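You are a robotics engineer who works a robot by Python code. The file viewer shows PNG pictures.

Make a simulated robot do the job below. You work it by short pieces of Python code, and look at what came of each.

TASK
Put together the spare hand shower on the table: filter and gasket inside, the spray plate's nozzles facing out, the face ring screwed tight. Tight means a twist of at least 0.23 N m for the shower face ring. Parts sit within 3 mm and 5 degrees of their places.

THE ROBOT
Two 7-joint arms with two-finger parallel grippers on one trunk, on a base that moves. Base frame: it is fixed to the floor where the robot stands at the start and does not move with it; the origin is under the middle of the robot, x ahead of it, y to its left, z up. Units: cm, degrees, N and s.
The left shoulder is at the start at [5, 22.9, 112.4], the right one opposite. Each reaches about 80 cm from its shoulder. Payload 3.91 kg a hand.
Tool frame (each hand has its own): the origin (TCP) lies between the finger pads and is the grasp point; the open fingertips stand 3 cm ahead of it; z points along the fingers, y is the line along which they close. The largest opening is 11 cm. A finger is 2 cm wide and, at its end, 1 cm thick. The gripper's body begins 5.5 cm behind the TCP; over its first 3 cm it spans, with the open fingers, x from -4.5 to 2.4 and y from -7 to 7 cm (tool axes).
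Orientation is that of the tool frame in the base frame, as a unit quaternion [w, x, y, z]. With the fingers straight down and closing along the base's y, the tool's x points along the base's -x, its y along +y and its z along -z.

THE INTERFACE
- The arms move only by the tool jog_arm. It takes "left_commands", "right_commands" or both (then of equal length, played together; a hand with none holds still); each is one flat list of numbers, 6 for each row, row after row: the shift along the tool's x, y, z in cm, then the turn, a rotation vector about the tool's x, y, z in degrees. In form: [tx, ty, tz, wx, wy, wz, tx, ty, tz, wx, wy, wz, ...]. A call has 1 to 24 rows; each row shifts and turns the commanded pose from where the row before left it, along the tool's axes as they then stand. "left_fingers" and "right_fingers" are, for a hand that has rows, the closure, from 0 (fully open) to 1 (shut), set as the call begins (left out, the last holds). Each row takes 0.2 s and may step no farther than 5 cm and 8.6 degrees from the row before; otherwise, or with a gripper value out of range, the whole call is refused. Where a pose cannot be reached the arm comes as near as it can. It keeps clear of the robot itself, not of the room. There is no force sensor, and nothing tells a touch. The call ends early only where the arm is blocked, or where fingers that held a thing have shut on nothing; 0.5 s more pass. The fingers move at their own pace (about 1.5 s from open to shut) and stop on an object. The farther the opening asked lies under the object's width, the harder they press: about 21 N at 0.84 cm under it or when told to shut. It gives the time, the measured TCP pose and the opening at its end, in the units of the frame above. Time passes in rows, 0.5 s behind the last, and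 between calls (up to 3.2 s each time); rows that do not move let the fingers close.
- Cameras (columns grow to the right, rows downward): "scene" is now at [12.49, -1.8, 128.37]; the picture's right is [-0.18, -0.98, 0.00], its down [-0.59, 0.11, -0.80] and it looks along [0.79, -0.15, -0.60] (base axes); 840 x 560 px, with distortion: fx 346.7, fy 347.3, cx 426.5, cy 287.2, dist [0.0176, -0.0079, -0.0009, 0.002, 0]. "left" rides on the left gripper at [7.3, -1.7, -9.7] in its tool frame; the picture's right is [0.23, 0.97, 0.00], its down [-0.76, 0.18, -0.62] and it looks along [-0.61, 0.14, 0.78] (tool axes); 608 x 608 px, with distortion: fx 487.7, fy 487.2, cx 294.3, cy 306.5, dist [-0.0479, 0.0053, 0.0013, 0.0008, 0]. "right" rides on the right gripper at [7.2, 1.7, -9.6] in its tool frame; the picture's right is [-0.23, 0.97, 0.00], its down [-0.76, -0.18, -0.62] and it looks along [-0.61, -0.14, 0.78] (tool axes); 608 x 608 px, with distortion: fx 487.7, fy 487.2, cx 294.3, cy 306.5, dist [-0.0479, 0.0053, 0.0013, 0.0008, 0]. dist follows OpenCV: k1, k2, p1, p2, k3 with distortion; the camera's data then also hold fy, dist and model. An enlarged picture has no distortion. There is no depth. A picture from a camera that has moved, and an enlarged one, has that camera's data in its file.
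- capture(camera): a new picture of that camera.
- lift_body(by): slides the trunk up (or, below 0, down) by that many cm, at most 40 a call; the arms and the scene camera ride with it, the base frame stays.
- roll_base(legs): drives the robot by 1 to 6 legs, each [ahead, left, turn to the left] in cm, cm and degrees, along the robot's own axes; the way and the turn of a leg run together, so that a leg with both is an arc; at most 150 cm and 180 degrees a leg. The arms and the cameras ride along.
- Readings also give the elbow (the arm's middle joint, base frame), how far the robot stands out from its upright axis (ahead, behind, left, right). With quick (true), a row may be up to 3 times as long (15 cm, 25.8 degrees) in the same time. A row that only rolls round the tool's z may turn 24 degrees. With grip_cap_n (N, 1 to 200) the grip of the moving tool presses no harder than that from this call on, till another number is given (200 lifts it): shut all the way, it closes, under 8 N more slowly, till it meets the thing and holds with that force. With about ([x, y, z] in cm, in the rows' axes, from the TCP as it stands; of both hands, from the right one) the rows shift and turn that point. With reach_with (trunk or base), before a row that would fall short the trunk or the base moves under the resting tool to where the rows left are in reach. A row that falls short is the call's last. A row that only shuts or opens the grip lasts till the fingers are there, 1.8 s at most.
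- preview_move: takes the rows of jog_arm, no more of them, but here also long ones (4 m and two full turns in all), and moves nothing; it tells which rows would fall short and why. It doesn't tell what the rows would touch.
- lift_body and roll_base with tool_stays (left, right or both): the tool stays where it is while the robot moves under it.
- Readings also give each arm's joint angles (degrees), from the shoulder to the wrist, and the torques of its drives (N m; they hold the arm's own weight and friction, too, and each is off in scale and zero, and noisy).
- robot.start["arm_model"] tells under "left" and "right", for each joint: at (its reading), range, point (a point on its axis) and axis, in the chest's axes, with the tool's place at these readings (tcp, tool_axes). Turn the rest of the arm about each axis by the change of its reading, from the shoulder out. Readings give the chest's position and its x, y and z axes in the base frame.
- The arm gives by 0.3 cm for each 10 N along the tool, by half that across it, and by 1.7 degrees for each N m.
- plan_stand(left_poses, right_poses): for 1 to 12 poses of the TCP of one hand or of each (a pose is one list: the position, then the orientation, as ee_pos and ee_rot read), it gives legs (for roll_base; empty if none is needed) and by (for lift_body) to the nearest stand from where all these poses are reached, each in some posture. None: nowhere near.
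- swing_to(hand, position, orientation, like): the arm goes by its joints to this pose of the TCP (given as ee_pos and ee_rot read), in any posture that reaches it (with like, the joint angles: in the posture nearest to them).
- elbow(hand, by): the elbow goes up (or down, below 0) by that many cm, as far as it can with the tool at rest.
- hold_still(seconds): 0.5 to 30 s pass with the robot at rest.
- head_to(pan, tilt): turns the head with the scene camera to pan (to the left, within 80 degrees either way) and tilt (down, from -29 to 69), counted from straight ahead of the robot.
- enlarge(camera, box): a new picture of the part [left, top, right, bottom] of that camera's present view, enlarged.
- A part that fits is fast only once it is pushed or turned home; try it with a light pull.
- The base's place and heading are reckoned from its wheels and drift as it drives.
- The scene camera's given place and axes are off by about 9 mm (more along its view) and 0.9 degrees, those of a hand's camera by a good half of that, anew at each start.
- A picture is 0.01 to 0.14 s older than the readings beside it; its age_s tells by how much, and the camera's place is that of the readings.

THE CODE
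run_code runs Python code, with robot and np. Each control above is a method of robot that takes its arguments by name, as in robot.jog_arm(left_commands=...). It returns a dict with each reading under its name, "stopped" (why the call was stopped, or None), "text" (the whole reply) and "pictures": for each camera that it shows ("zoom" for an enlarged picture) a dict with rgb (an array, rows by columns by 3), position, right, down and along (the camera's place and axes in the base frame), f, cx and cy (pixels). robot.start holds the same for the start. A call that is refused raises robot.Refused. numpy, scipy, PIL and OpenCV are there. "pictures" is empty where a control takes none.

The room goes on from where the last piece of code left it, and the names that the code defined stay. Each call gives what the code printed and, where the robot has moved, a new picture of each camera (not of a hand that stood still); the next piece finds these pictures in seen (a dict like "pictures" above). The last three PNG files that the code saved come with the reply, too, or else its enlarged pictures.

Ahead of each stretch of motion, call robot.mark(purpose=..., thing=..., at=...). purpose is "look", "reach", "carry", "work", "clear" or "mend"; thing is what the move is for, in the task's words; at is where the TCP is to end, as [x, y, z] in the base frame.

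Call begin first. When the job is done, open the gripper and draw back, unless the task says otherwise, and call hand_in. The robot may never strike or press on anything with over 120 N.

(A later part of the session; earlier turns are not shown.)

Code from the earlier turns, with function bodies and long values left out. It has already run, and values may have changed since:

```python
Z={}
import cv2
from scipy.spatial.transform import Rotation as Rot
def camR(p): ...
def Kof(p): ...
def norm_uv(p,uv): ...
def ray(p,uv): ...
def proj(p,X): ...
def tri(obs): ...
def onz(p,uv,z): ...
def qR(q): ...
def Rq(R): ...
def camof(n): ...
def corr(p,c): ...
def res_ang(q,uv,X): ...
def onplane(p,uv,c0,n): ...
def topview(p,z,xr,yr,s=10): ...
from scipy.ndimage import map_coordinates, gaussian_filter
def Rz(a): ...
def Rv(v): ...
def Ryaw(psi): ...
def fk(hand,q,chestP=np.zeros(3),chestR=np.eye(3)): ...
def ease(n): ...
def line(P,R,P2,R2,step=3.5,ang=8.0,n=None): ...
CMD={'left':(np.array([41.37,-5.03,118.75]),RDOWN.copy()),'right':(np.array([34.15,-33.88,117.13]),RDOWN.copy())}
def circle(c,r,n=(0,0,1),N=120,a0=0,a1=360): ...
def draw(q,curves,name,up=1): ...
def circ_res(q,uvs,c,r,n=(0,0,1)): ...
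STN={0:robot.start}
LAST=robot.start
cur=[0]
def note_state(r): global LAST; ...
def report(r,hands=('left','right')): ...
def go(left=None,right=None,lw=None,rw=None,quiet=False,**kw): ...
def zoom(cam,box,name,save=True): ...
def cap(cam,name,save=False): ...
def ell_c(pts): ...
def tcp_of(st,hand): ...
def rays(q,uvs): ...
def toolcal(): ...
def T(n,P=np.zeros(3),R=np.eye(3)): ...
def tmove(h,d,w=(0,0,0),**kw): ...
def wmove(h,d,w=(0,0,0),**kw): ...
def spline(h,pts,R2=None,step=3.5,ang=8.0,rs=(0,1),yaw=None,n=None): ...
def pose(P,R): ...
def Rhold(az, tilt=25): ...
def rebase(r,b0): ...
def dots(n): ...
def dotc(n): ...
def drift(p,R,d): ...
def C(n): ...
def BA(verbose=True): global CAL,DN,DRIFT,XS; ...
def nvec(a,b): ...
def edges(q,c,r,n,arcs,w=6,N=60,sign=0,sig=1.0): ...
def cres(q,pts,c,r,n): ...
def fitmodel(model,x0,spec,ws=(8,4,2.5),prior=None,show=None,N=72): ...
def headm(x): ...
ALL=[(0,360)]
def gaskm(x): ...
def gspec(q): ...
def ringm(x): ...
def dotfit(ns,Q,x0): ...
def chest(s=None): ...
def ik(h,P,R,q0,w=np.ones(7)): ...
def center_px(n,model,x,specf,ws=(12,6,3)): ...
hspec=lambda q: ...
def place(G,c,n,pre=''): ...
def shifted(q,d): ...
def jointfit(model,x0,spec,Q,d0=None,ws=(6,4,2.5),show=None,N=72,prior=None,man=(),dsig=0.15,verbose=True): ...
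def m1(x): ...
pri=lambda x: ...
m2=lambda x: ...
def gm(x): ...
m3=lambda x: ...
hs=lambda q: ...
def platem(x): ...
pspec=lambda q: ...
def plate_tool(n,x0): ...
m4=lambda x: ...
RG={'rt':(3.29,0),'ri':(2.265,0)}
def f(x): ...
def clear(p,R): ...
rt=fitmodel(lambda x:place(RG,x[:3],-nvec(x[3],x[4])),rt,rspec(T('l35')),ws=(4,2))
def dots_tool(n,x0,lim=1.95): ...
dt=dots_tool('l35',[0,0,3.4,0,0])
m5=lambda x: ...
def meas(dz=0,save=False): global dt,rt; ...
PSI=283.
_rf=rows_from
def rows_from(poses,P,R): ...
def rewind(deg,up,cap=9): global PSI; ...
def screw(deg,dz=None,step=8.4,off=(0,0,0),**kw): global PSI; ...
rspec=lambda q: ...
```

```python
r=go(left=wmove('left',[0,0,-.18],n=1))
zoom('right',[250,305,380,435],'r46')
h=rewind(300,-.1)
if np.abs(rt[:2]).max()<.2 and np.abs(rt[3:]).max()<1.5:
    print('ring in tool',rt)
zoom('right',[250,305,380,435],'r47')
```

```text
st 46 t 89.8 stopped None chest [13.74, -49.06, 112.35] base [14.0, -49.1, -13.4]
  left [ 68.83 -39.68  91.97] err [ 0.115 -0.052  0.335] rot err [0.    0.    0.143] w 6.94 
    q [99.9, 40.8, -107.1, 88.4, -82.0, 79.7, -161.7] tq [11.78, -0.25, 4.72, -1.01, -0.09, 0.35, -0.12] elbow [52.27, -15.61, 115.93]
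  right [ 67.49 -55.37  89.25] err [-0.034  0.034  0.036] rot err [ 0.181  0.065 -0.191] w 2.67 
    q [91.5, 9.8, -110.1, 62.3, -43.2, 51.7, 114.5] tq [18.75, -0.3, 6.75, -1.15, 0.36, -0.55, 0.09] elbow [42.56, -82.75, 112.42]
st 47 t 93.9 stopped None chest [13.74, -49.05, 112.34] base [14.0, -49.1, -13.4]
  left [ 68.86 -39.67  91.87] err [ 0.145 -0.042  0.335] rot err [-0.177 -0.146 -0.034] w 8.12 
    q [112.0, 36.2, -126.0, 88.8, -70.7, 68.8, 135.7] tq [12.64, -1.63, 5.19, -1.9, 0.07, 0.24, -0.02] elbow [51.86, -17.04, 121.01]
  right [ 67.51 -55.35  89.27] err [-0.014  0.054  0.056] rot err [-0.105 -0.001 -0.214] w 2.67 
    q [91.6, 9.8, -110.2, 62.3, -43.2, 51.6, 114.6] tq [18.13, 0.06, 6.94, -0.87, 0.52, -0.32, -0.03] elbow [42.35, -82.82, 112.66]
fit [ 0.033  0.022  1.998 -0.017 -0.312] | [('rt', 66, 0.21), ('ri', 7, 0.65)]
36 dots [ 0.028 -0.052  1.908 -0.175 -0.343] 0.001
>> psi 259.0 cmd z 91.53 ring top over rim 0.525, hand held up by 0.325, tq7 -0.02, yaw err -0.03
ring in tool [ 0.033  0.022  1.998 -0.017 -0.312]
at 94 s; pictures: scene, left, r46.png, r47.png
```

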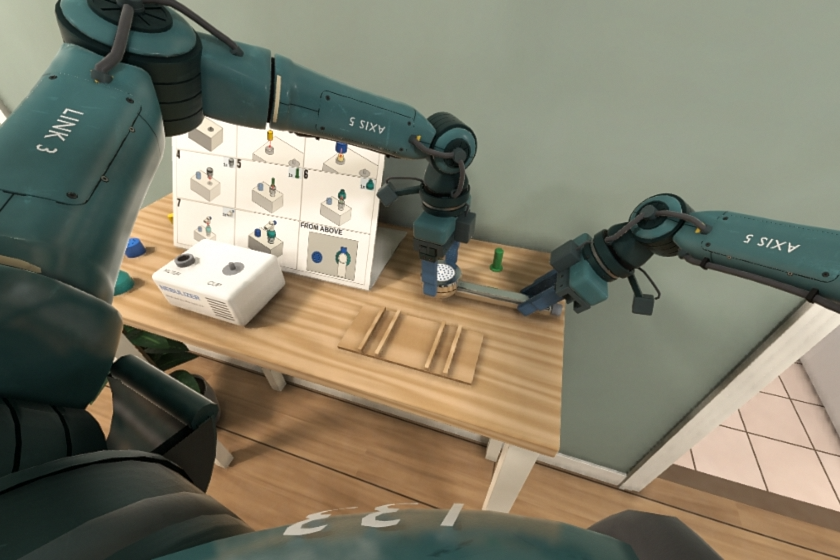

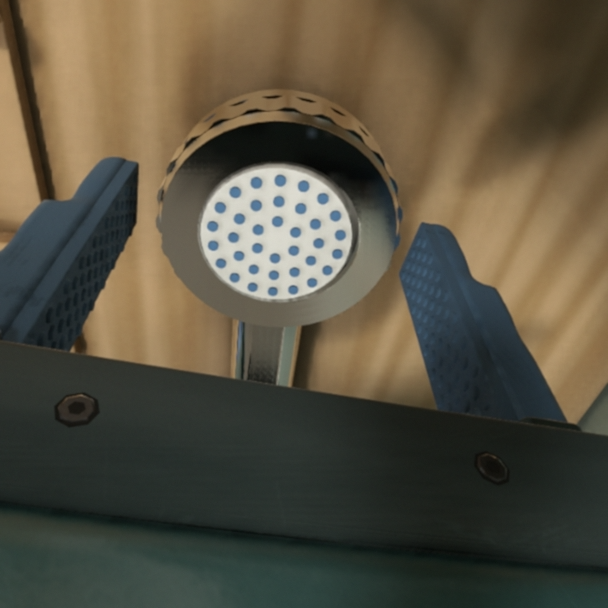

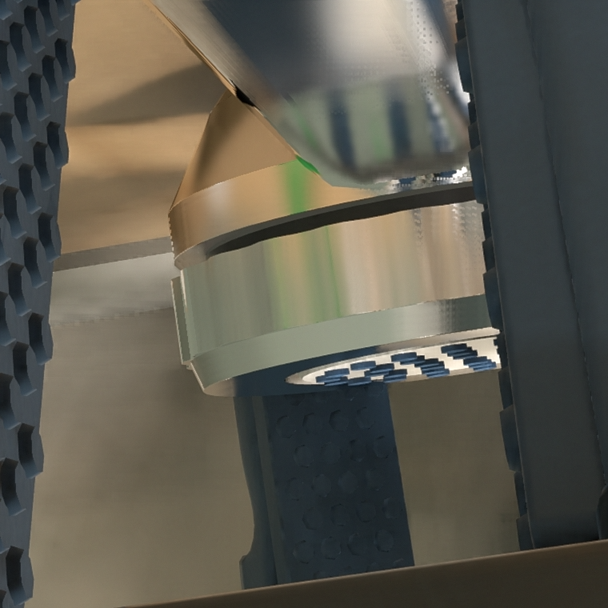

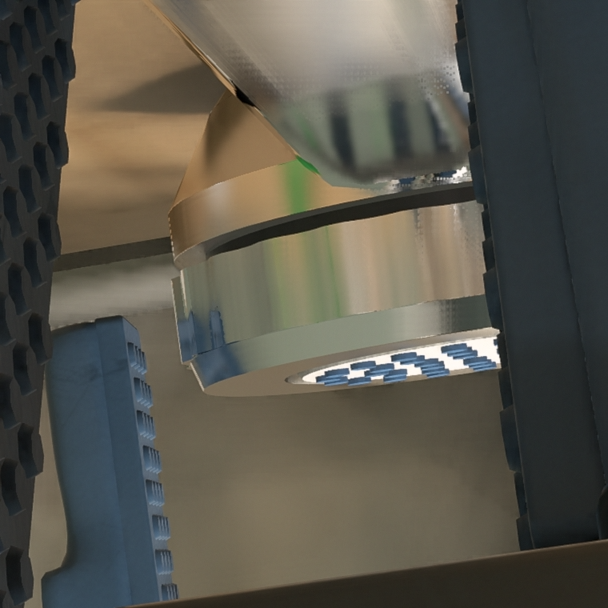

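```python
r=go(left=[CMD['left']],lw=0,grip_cap_n=9,quiet=True)
def tq(): return LAST['left_joint torques'][6]+.10
def status():
    e=np.degrees(Rot.from_matrix(qR(LAST['left_ee_rot'])@CMD['left'][1].T).as_rotvec())
    print('st',cur[0],'psi',PSI,'tq7 net %.2f'%tq(),'yaw lag %.2f'%e[2],'w',LAST['left_width'],'L',LAST['left_ee_pos'],LAST['left_joint torques'],'R',LAST['right_ee_pos'],LAST['right_joint torques'])
status();done=0
for d in [40]+[16]*12:
    r=screw(d,dz=0,quiet=True) if done%3 else None
    if r is None:
        P,R=CMD['left'];n=int(np.ceil(d/8));r=go(left=[(P+[0,0,-.03],Ryaw(PSI-d*(i+1)/n)) for i in range(n)],quiet=True);PSI-=d
    done+=1;status()
    if tq()<-.10 or r['stopped']:break
h=meas(-.05,True);zoom('right',[250,305,380,435],'r50')
```

```text
st 48 psi 259.0 tq7 net -0.04 yaw lag 0.13 w 6.98 L [68.88, -39.68, 91.83] [13.36, -0.61, 4.48, -1.54, -0.26, 0.35, -0.14] R [67.5, -55.34, 89.26] [18.58, -0.05, 6.64, -1.17, 0.3, -0.45, 0.07]
st 49 psi 219.0 tq7 net -0.03 yaw lag 0.01 w 6.96 L [68.78, -39.62, 91.73] [12.96, -0.7, 4.99, -1.24, -0.03, 0.12, -0.13] R [67.51, -55.37, 89.26] [18.77, -0.33, 6.98, -0.64, 0.43, -0.49, -0.02]
st 50 psi 203.0 tq7 net -0.07 yaw lag 0.32 w 6.96 L [68.79, -39.6, 91.72] [12.53, -0.87, 5.66, -1.76, -0.16, 0.2, -0.17] R [67.5, -55.36, 89.26] [18.65, -0.68, 7.07, -0.77, 0.44, -0.5, 0.02]
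st 51 psi 187.0 tq7 net -0.19 yaw lag 0.57 w 6.97 L [68.8, -39.58, 91.71] [12.17, -1.1, 5.08, -0.64, 0.13, 0.17, -0.29] R [67.49, -55.34, 89.26] [18.3, 0.09, 7.24, -1.51, 0.38, -0.4, -0.15]
fit [ 0.095 -0.022  1.942 -0.152 -0.225] | [('rt', 66, 0.24), ('ri', 27, 0.54)]
36 dots [ 0.045 -0.018  1.808 -0.104 -0.175] 0.0011
>> psi 187.0 cmd z 91.50 ring top over rim 0.481, hand held up by 0.255, tq7 -0.29, yaw err 0.57
at 98 s; pictures: scene, left, l51.png, r50.png
```

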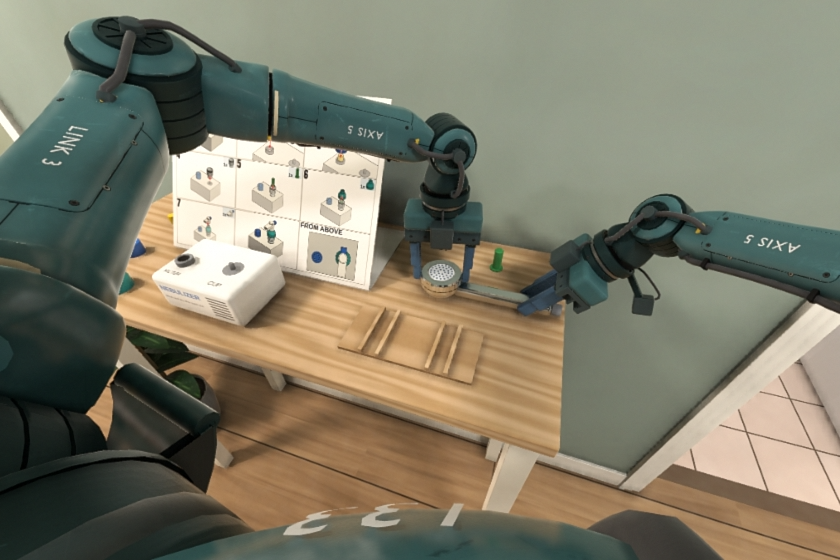

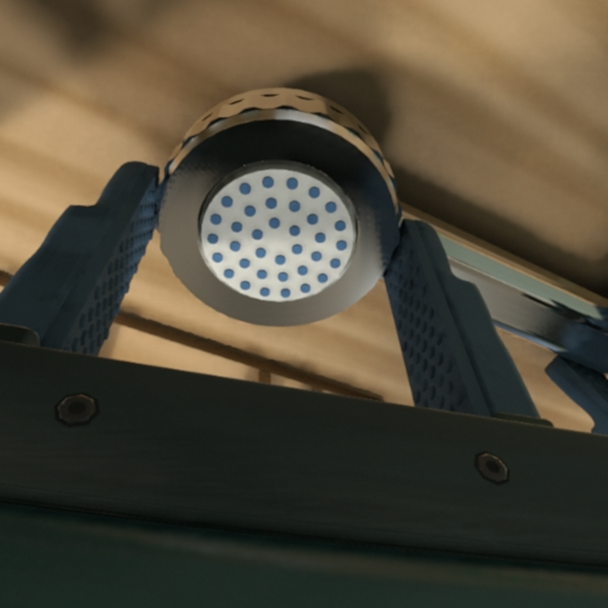

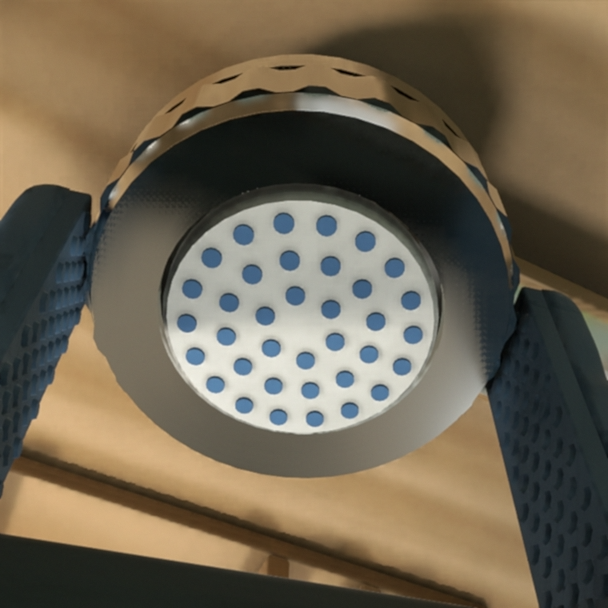

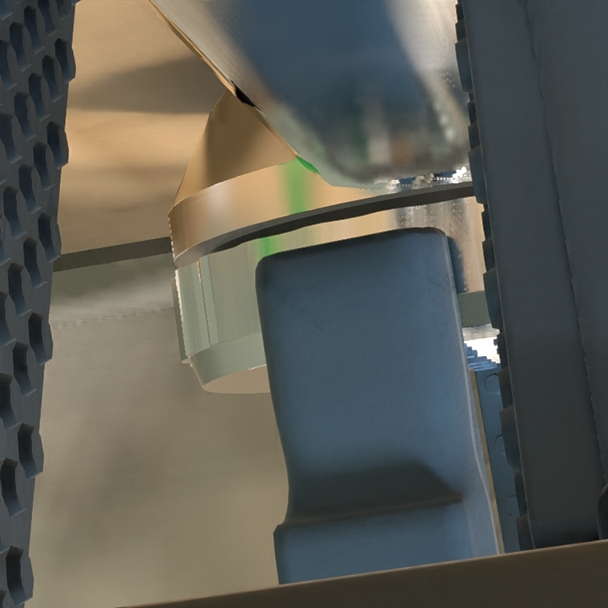

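```python
print('baseline',np.mean([STN[k]['left_joint torques'][6] for k in range(0,38)]),np.std([STN[k]['left_joint torques'][6] for k in range(0,38)]))
c=robot.capture(camera='left');print([k for k in c])
def lobes(n):
    q=T(n);th=np.radians(np.arange(-45,45,.25));rr=np.linspace(3.44,3.52,6)
    XX=rt[:3]+np.stack([np.outer(rr,np.cos(th)),np.outer(rr,np.sin(th)),np.full((6,len(th)),.3)],-1)
    uv=proj(q,XX);v=map_coordinates(q['rgb'][...,0].astype(float),[uv[:,1],uv[:,0]],order=1).reshape(6,-1).mean(0)
    return np.degrees(np.angle(-np.sum((v-v.mean())*np.exp(24j*th))))/24%15
print('lobe phase',[(n,round(lobes(n),2)) for n in('l47','l51')])
r=screw(10,dz=0,quiet=True);status();h=meas(0);print(lobes('l%d'%cur[0]))
```

```text
baseline -0.09684210526315788 0.03678567106317169
['stopped', 'text', 'taken', 'pictures']
lobe phase [('l47', np.float64(7.52)), ('l51', np.float64(6.61))]
st 52 psi 177.0 tq7 net -0.17 yaw lag 0.36 w 7.01 L [68.81, -39.6, 91.72] [12.57, -1.01, 5.46, -1.3, -0.27, 0.07, -0.27] R [67.55, -55.38, 89.27] [17.6, -0.84, 7.09, -0.89, 0.42, -0.09, -0.28]
fit [ 0.226 -0.057  1.641  5.899  0.505] | [('rt', 33, 0.74), ('ri', 19, 0.42)]
36 dots [ 0.191  0.002  1.822 -0.066 -0.171] 0.0009
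>> psi 177.0 cmd z 91.50 ring top over rim 0.796, hand held up by 0.269, tq7 -0.27, yaw err 0.36
14.009142086396366
at 99 s; pictures: scene, left, 236_zoom.png
```

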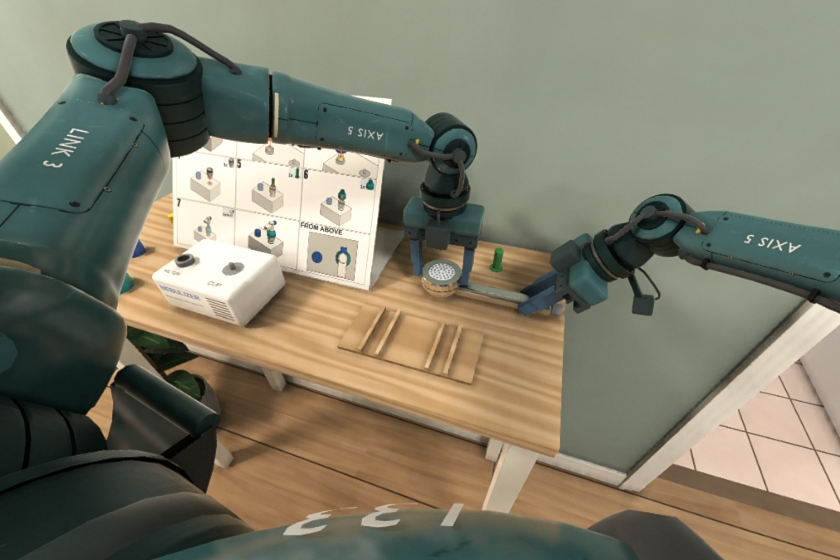

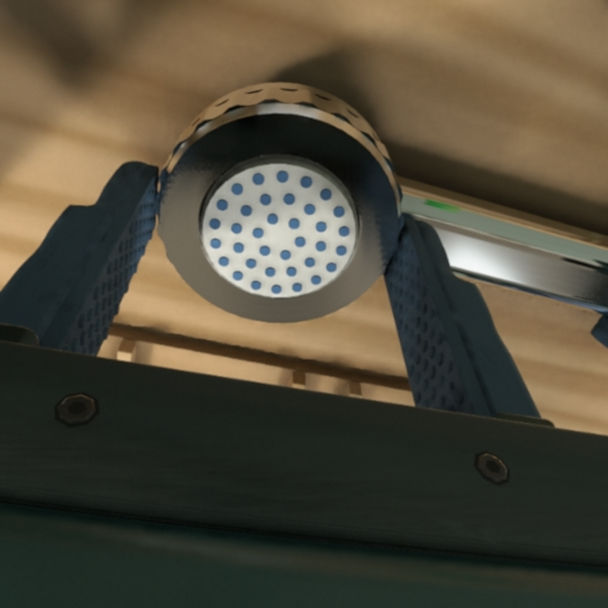

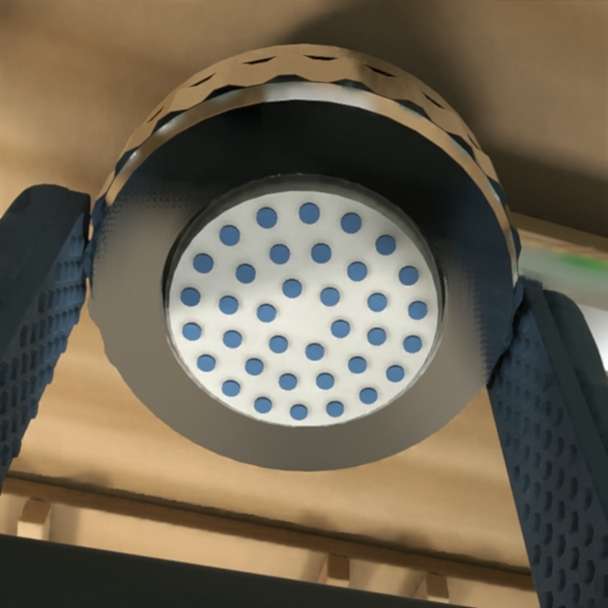

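```python
def ringfit(n,x0):
    return fitmodel(lambda x:place(RG,x[:3],-nvec(x[3],x[4])),x0,[(T(n),'rt',ALL,0)],ws=(7,4,2),prior=lambda x:x[3:]/.3)
rt=ringfit('l52',np.array([.24,-.02,1.95,0,0]));print('lobes',lobes('l52'))
def look():
    global rt,dt
    n='l%d'%cur[0];zoom('left',[110,60,450,400],n)
    d2=dots_tool(n,np.r_[dt[:3],0,0]);rt=ringfit(n,np.r_[rt[:3]+d2[:3]-dt[:3],0,0]);dt=d2
    print('   >> lobe phase %.2f  ring top %.3f'%(lobes(n),.615+dt[2]-rt[2]))
r=go(left=[CMD['left']]*2+tmove('left',[-.16,0,0],n=1),lw=0,grip_cap_n=200,quiet=True);status();look()
r=screw(8,dz=0,step=4.1,off=(rt[0]-.02,0,0),quiet=True);status();look()
```

```text
fit [ 0.235 -0.014  1.962  0.013 -0.133] | [('rt', 63, 0.24)]
lobes 14.160114443419966
st 53 psi 177.0 tq7 net -0.25 yaw lag 0.59 w 6.92 L [68.62, -39.62, 91.64] [13.83, -1.11, 5.31, -1.03, 0.08, 0.36, -0.35] R [67.47, -55.31, 89.26] [18.09, -0.24, 6.95, -1.82, 0.19, -0.39, -0.13]
36 dots [ 0.189 -0.001  1.821 -0.108 -0.219] 0.0012
fit [ 0.231 -0.017  1.96  -0.005 -0.153] | [('rt', 62, 0.22)]
   >> lobe phase 14.05  ring top 0.476
st 54 psi 169.0 tq7 net -0.21 yaw lag 0.79 w 6.91 L [68.61, -39.65, 91.68] [12.39, -1.66, 5.85, -1.08, 0.0, 0.19, -0.31] R [67.52, -55.38, 89.27] [17.96, -0.35, 7.02, -1.34, 0.31, -0.33, -0.13]
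36 dots [ 0.299  0.011  1.828 -0.227 -0.287] 0.0012
fit [ 0.341 -0.019  1.965 -0.062 -0.188] | [('rt', 67, 0.18)]
   >> lobe phase 12.16  ring top 0.478
at 100 s; pictures: scene, left, l53.png, l54.png
```

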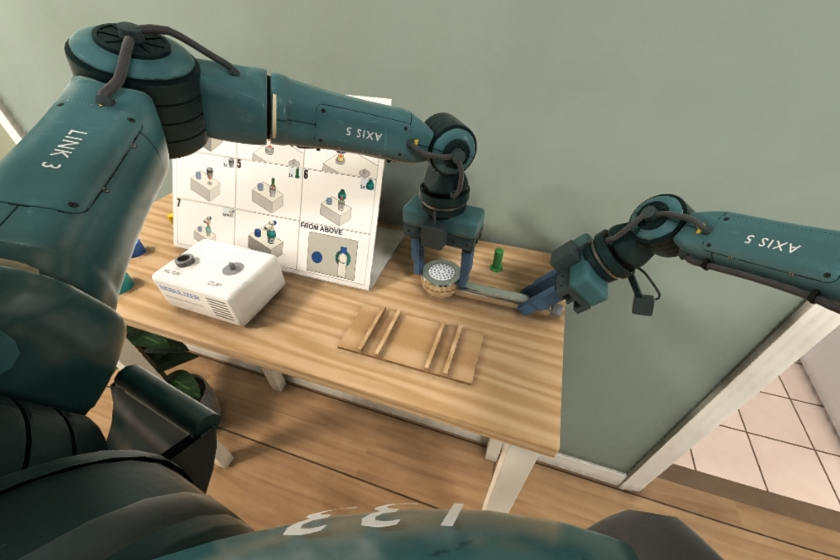

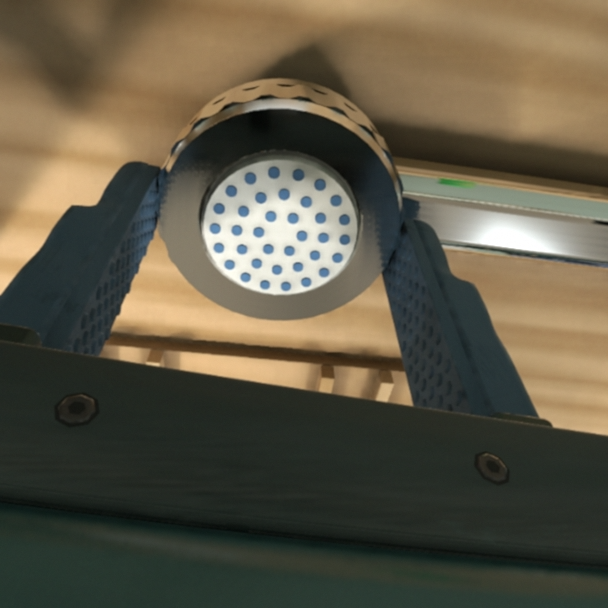

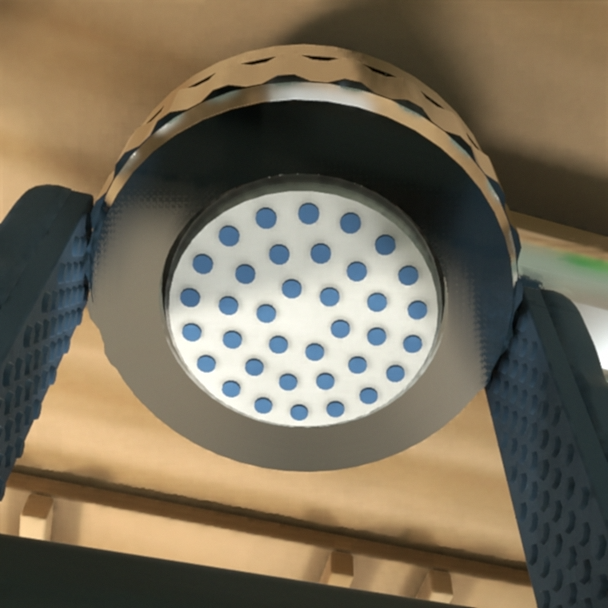

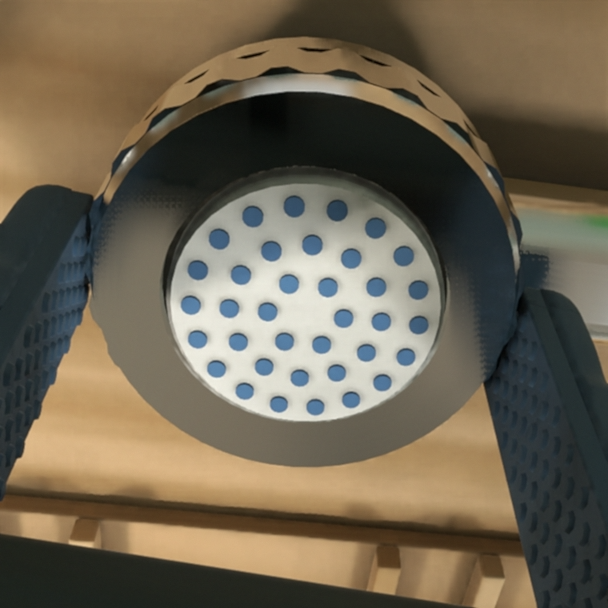

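```python
r=screw(8,dz=0,step=3.1,off=(rt[0]-.02,0,0),quiet=True);status();look()
zoom('right',[250,305,380,435],'r55')
```

```text
st 55 psi 161.0 tq7 net -0.52 yaw lag 1.62 w 6.88 L [68.8, -39.52, 91.72] [12.73, -2.12, 5.85, -0.11, -0.22, 0.03, -0.62] R [67.54, -55.38, 89.26] [18.48, -0.74, 7.16, -0.79, 0.28, -0.2, -0.47]
36 dots [ 0.522  0.008  1.817 -0.162 -0.193] 0.0009
fit [ 0.56  -0.029  1.954  0.024 -0.107] | [('rt', 68, 0.25)]
   >> lobe phase 8.61  ring top 0.478
at 102 s; pictures: scene, left, l55.png, r55.png
```

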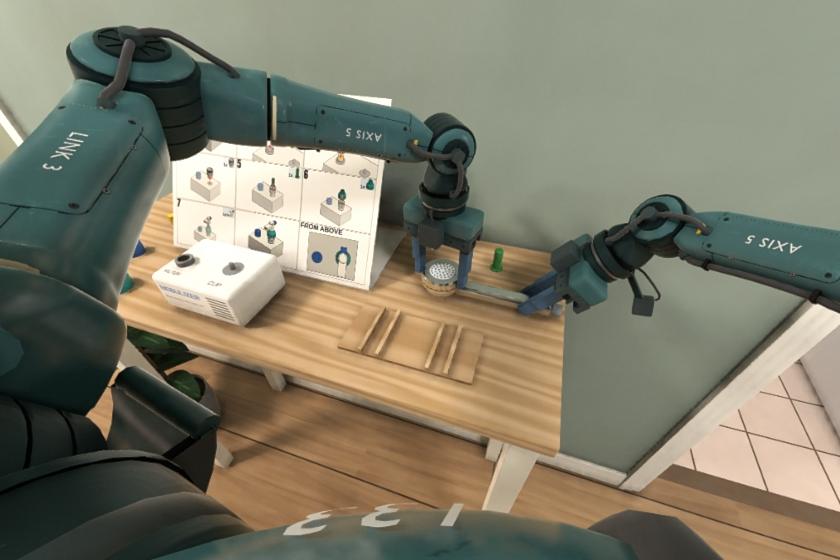

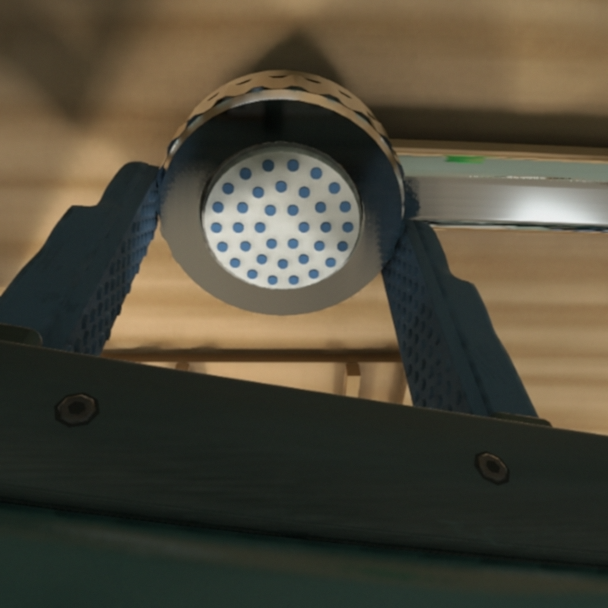

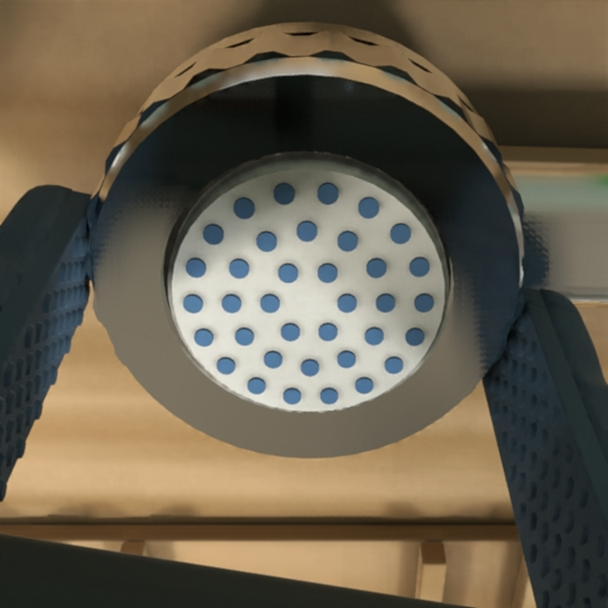

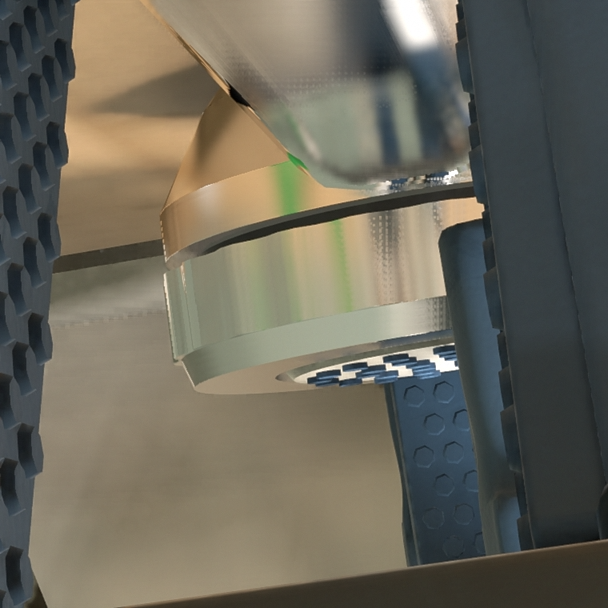

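```python
P,R=CMD['left'];Pr,Rr=CMD['right']
robot.mark(purpose='clear',thing='face ring and hand shower',at=[60,-36,106])
r=go(left=[(P,R),(P+[0,0,.2],R)],lw=8.6,quiet=True);status();look()
pl=spline('left',[P+[0,0,9],[60,-36,106]],step=3)
pr=[(Pr,Rr),(Pr,Rr),(Pr,Rr)]+spline('right',[Pr-4*Rr[:,2]+[0,0,2],Pr+[-4,-7,13]],step=3)
r=go(left=pl,right=pr,rw=5.5)
cap('scene','SE')
zoom('scene',[400,245,490,305],'sE_head');zoom('scene',[325,215,565,395],'sE_all')
```

```text
st 56 psi 161.0 tq7 net -0.02 yaw lag -0.00 w 8.59 L [68.58, -39.6, 91.89] [13.17, -1.01, 5.8, -1.27, 0.01, 0.22, -0.12] R [67.46, -55.34, 89.28] [18.29, -0.09, 6.91, -1.23, 0.45, -0.27, -0.06]
33 dots [ 0.208 -0.019  2.032 -0.1   -0.227] 0.001
fit [ 0.244 -0.059  2.169  0.022 -0.152] | [('rt', 67, 0.21)]
   >> lobe phase 5.72  ring top 0.477
st 57 t 105.1 stopped None chest [13.75, -49.05, 112.34] base [14.0, -49.1, -13.4]
  left [ 60.08 -35.97 106.35] err [0.08 0.03 0.35] rot err [-0.132 -0.094 -0.   ] w 8.59 
    q [127.1, 51.1, -112.7, 107.4, -66.4, 90.3, 46.2] tq [9.41, -3.52, 4.54, -2.35, -0.03, 0.16, -0.2] elbow [45.71, -9.49, 124.57]
  right [ 63.5  -62.37 102.23] err [-0.024  0.034  0.016] rot err [0.078 0.066 0.067] w 5.47 
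    q [107.8, 25.3, -109.1, 78.9, -39.4, 59.8, 119.8] tq [16.27, -0.33, 7.36, -1.71, 0.42, -0.23, -0.06] elbow [37.24, -90.05, 120.4]
at 105 s; pictures: scene, right, left, l56.png, sE_head.png, sE_all.png
```

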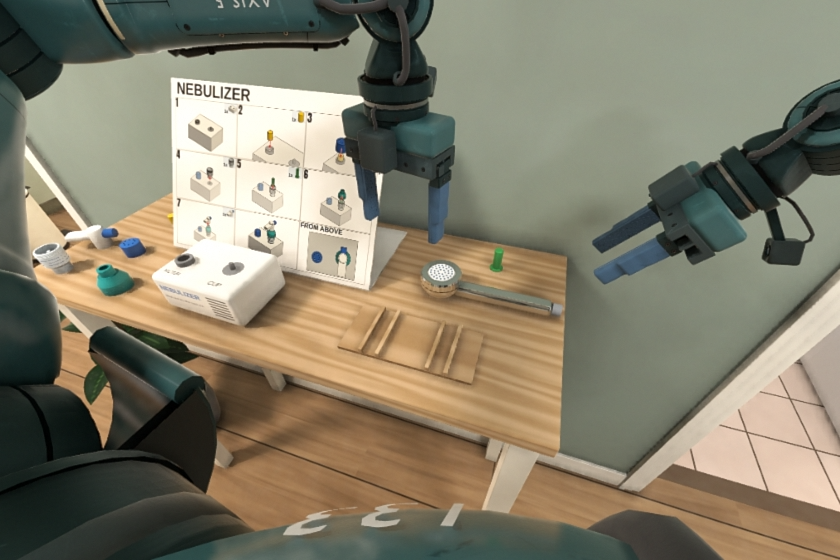

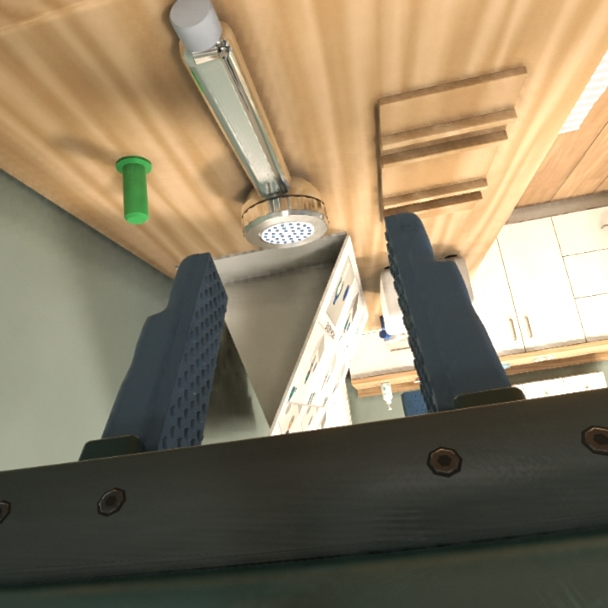

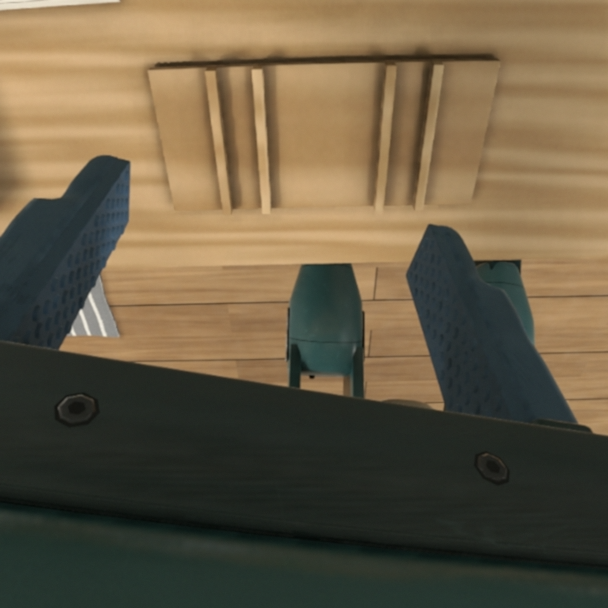

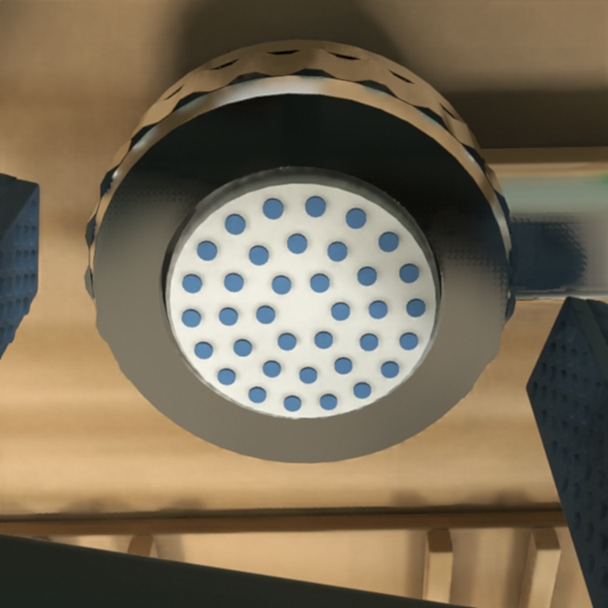

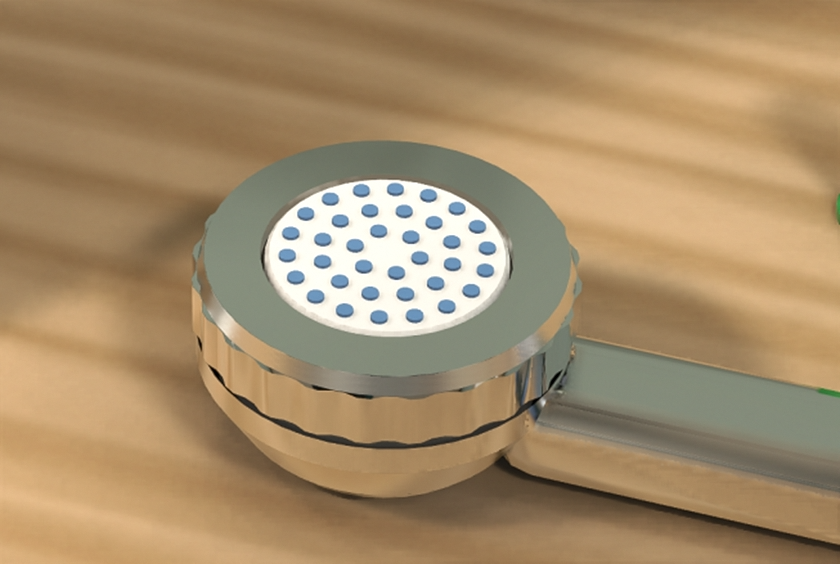

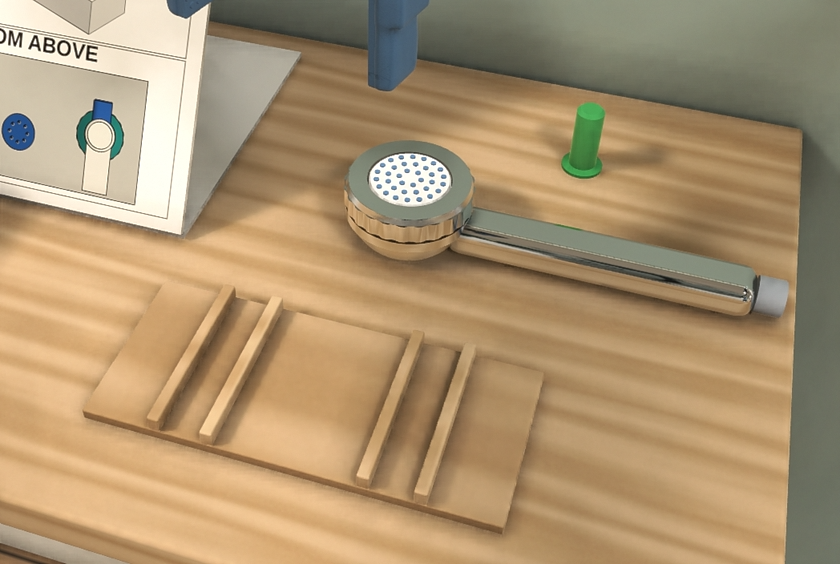

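```python
def dotphase(n,d):
    q=T(n);im=gaussian_filter(Z[n]['rgb'].astype(float),(1,1,0));m=((im[...,2]-im[...,0])/(im[...,2]+im[...,0]+5)>.13).astype(np.uint8)
    k,lab,st_,cen=cv2.connectedComponentsWithStats(m);D=rays(q,cen[1:][(st_[1:,4]>100)&(st_[1:,4]<900)]);X=q['position']+D*((d[2]-q['position'][2])/D[:,2])[:,None]-d[:3]
    X=X[np.abs(np.hypot(X[:,0],X[:,1])-1.79)<.08];return np.degrees(np.angle(np.exp(18j*np.arctan2(X[:,1],X[:,0])).sum()))/18%20
for n,d,r_ in [('l51',[.045,-.018,1.808],[.095,-.022,1.942]),('l52',[.191,.002,1.822],[.235,-.014,1.962]),('l53',[.189,0,1.821],[.231,-.017,1.96]),('l54',[.299,.011,1.828],[.341,-.019,1.965]),('l55',[.522,.008,1.817],[.56,-.029,1.954]),('l56',[.208,-.019,2.032],[.244,-.059,2.169])]:
    rt=np.r_[r_,0,0];a,b=lobes(n),dotphase(n,np.array(d));print(n,'ring %.2f plate %.2f diff mod 5: %.2f'%(a,b,(a-b)%5))
rf=fitmodel(lambda x:place(RG,[x[0],x[1],89.75],nvec(x[2],x[3])),[68.75,-39.63,0,0],[(C('sE_head'),'rt',ALL,0)],ws=(10,5,2))
```

```text
l51 ring 6.62 plate 0.26 diff mod 5: 1.36
l52 ring 14.16 plate 10.62 diff mod 5: 3.54
l53 ring 14.04 plate 10.35 diff mod 5: 3.69
l54 ring 12.17 plate 2.56 diff mod 5: 4.61
l55 ring 8.60 plate 16.62 diff mod 5: 1.98
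l56 ring 5.71 plate 13.83 diff mod 5: 1.88
fit [ 68.881 -39.594   0.054   0.05 ] | [('rt', 68, 0.32)]
at 105 s; pictures: none, as the robot has not moved
```

Request:
hand_in()

```text
Handed in.
```

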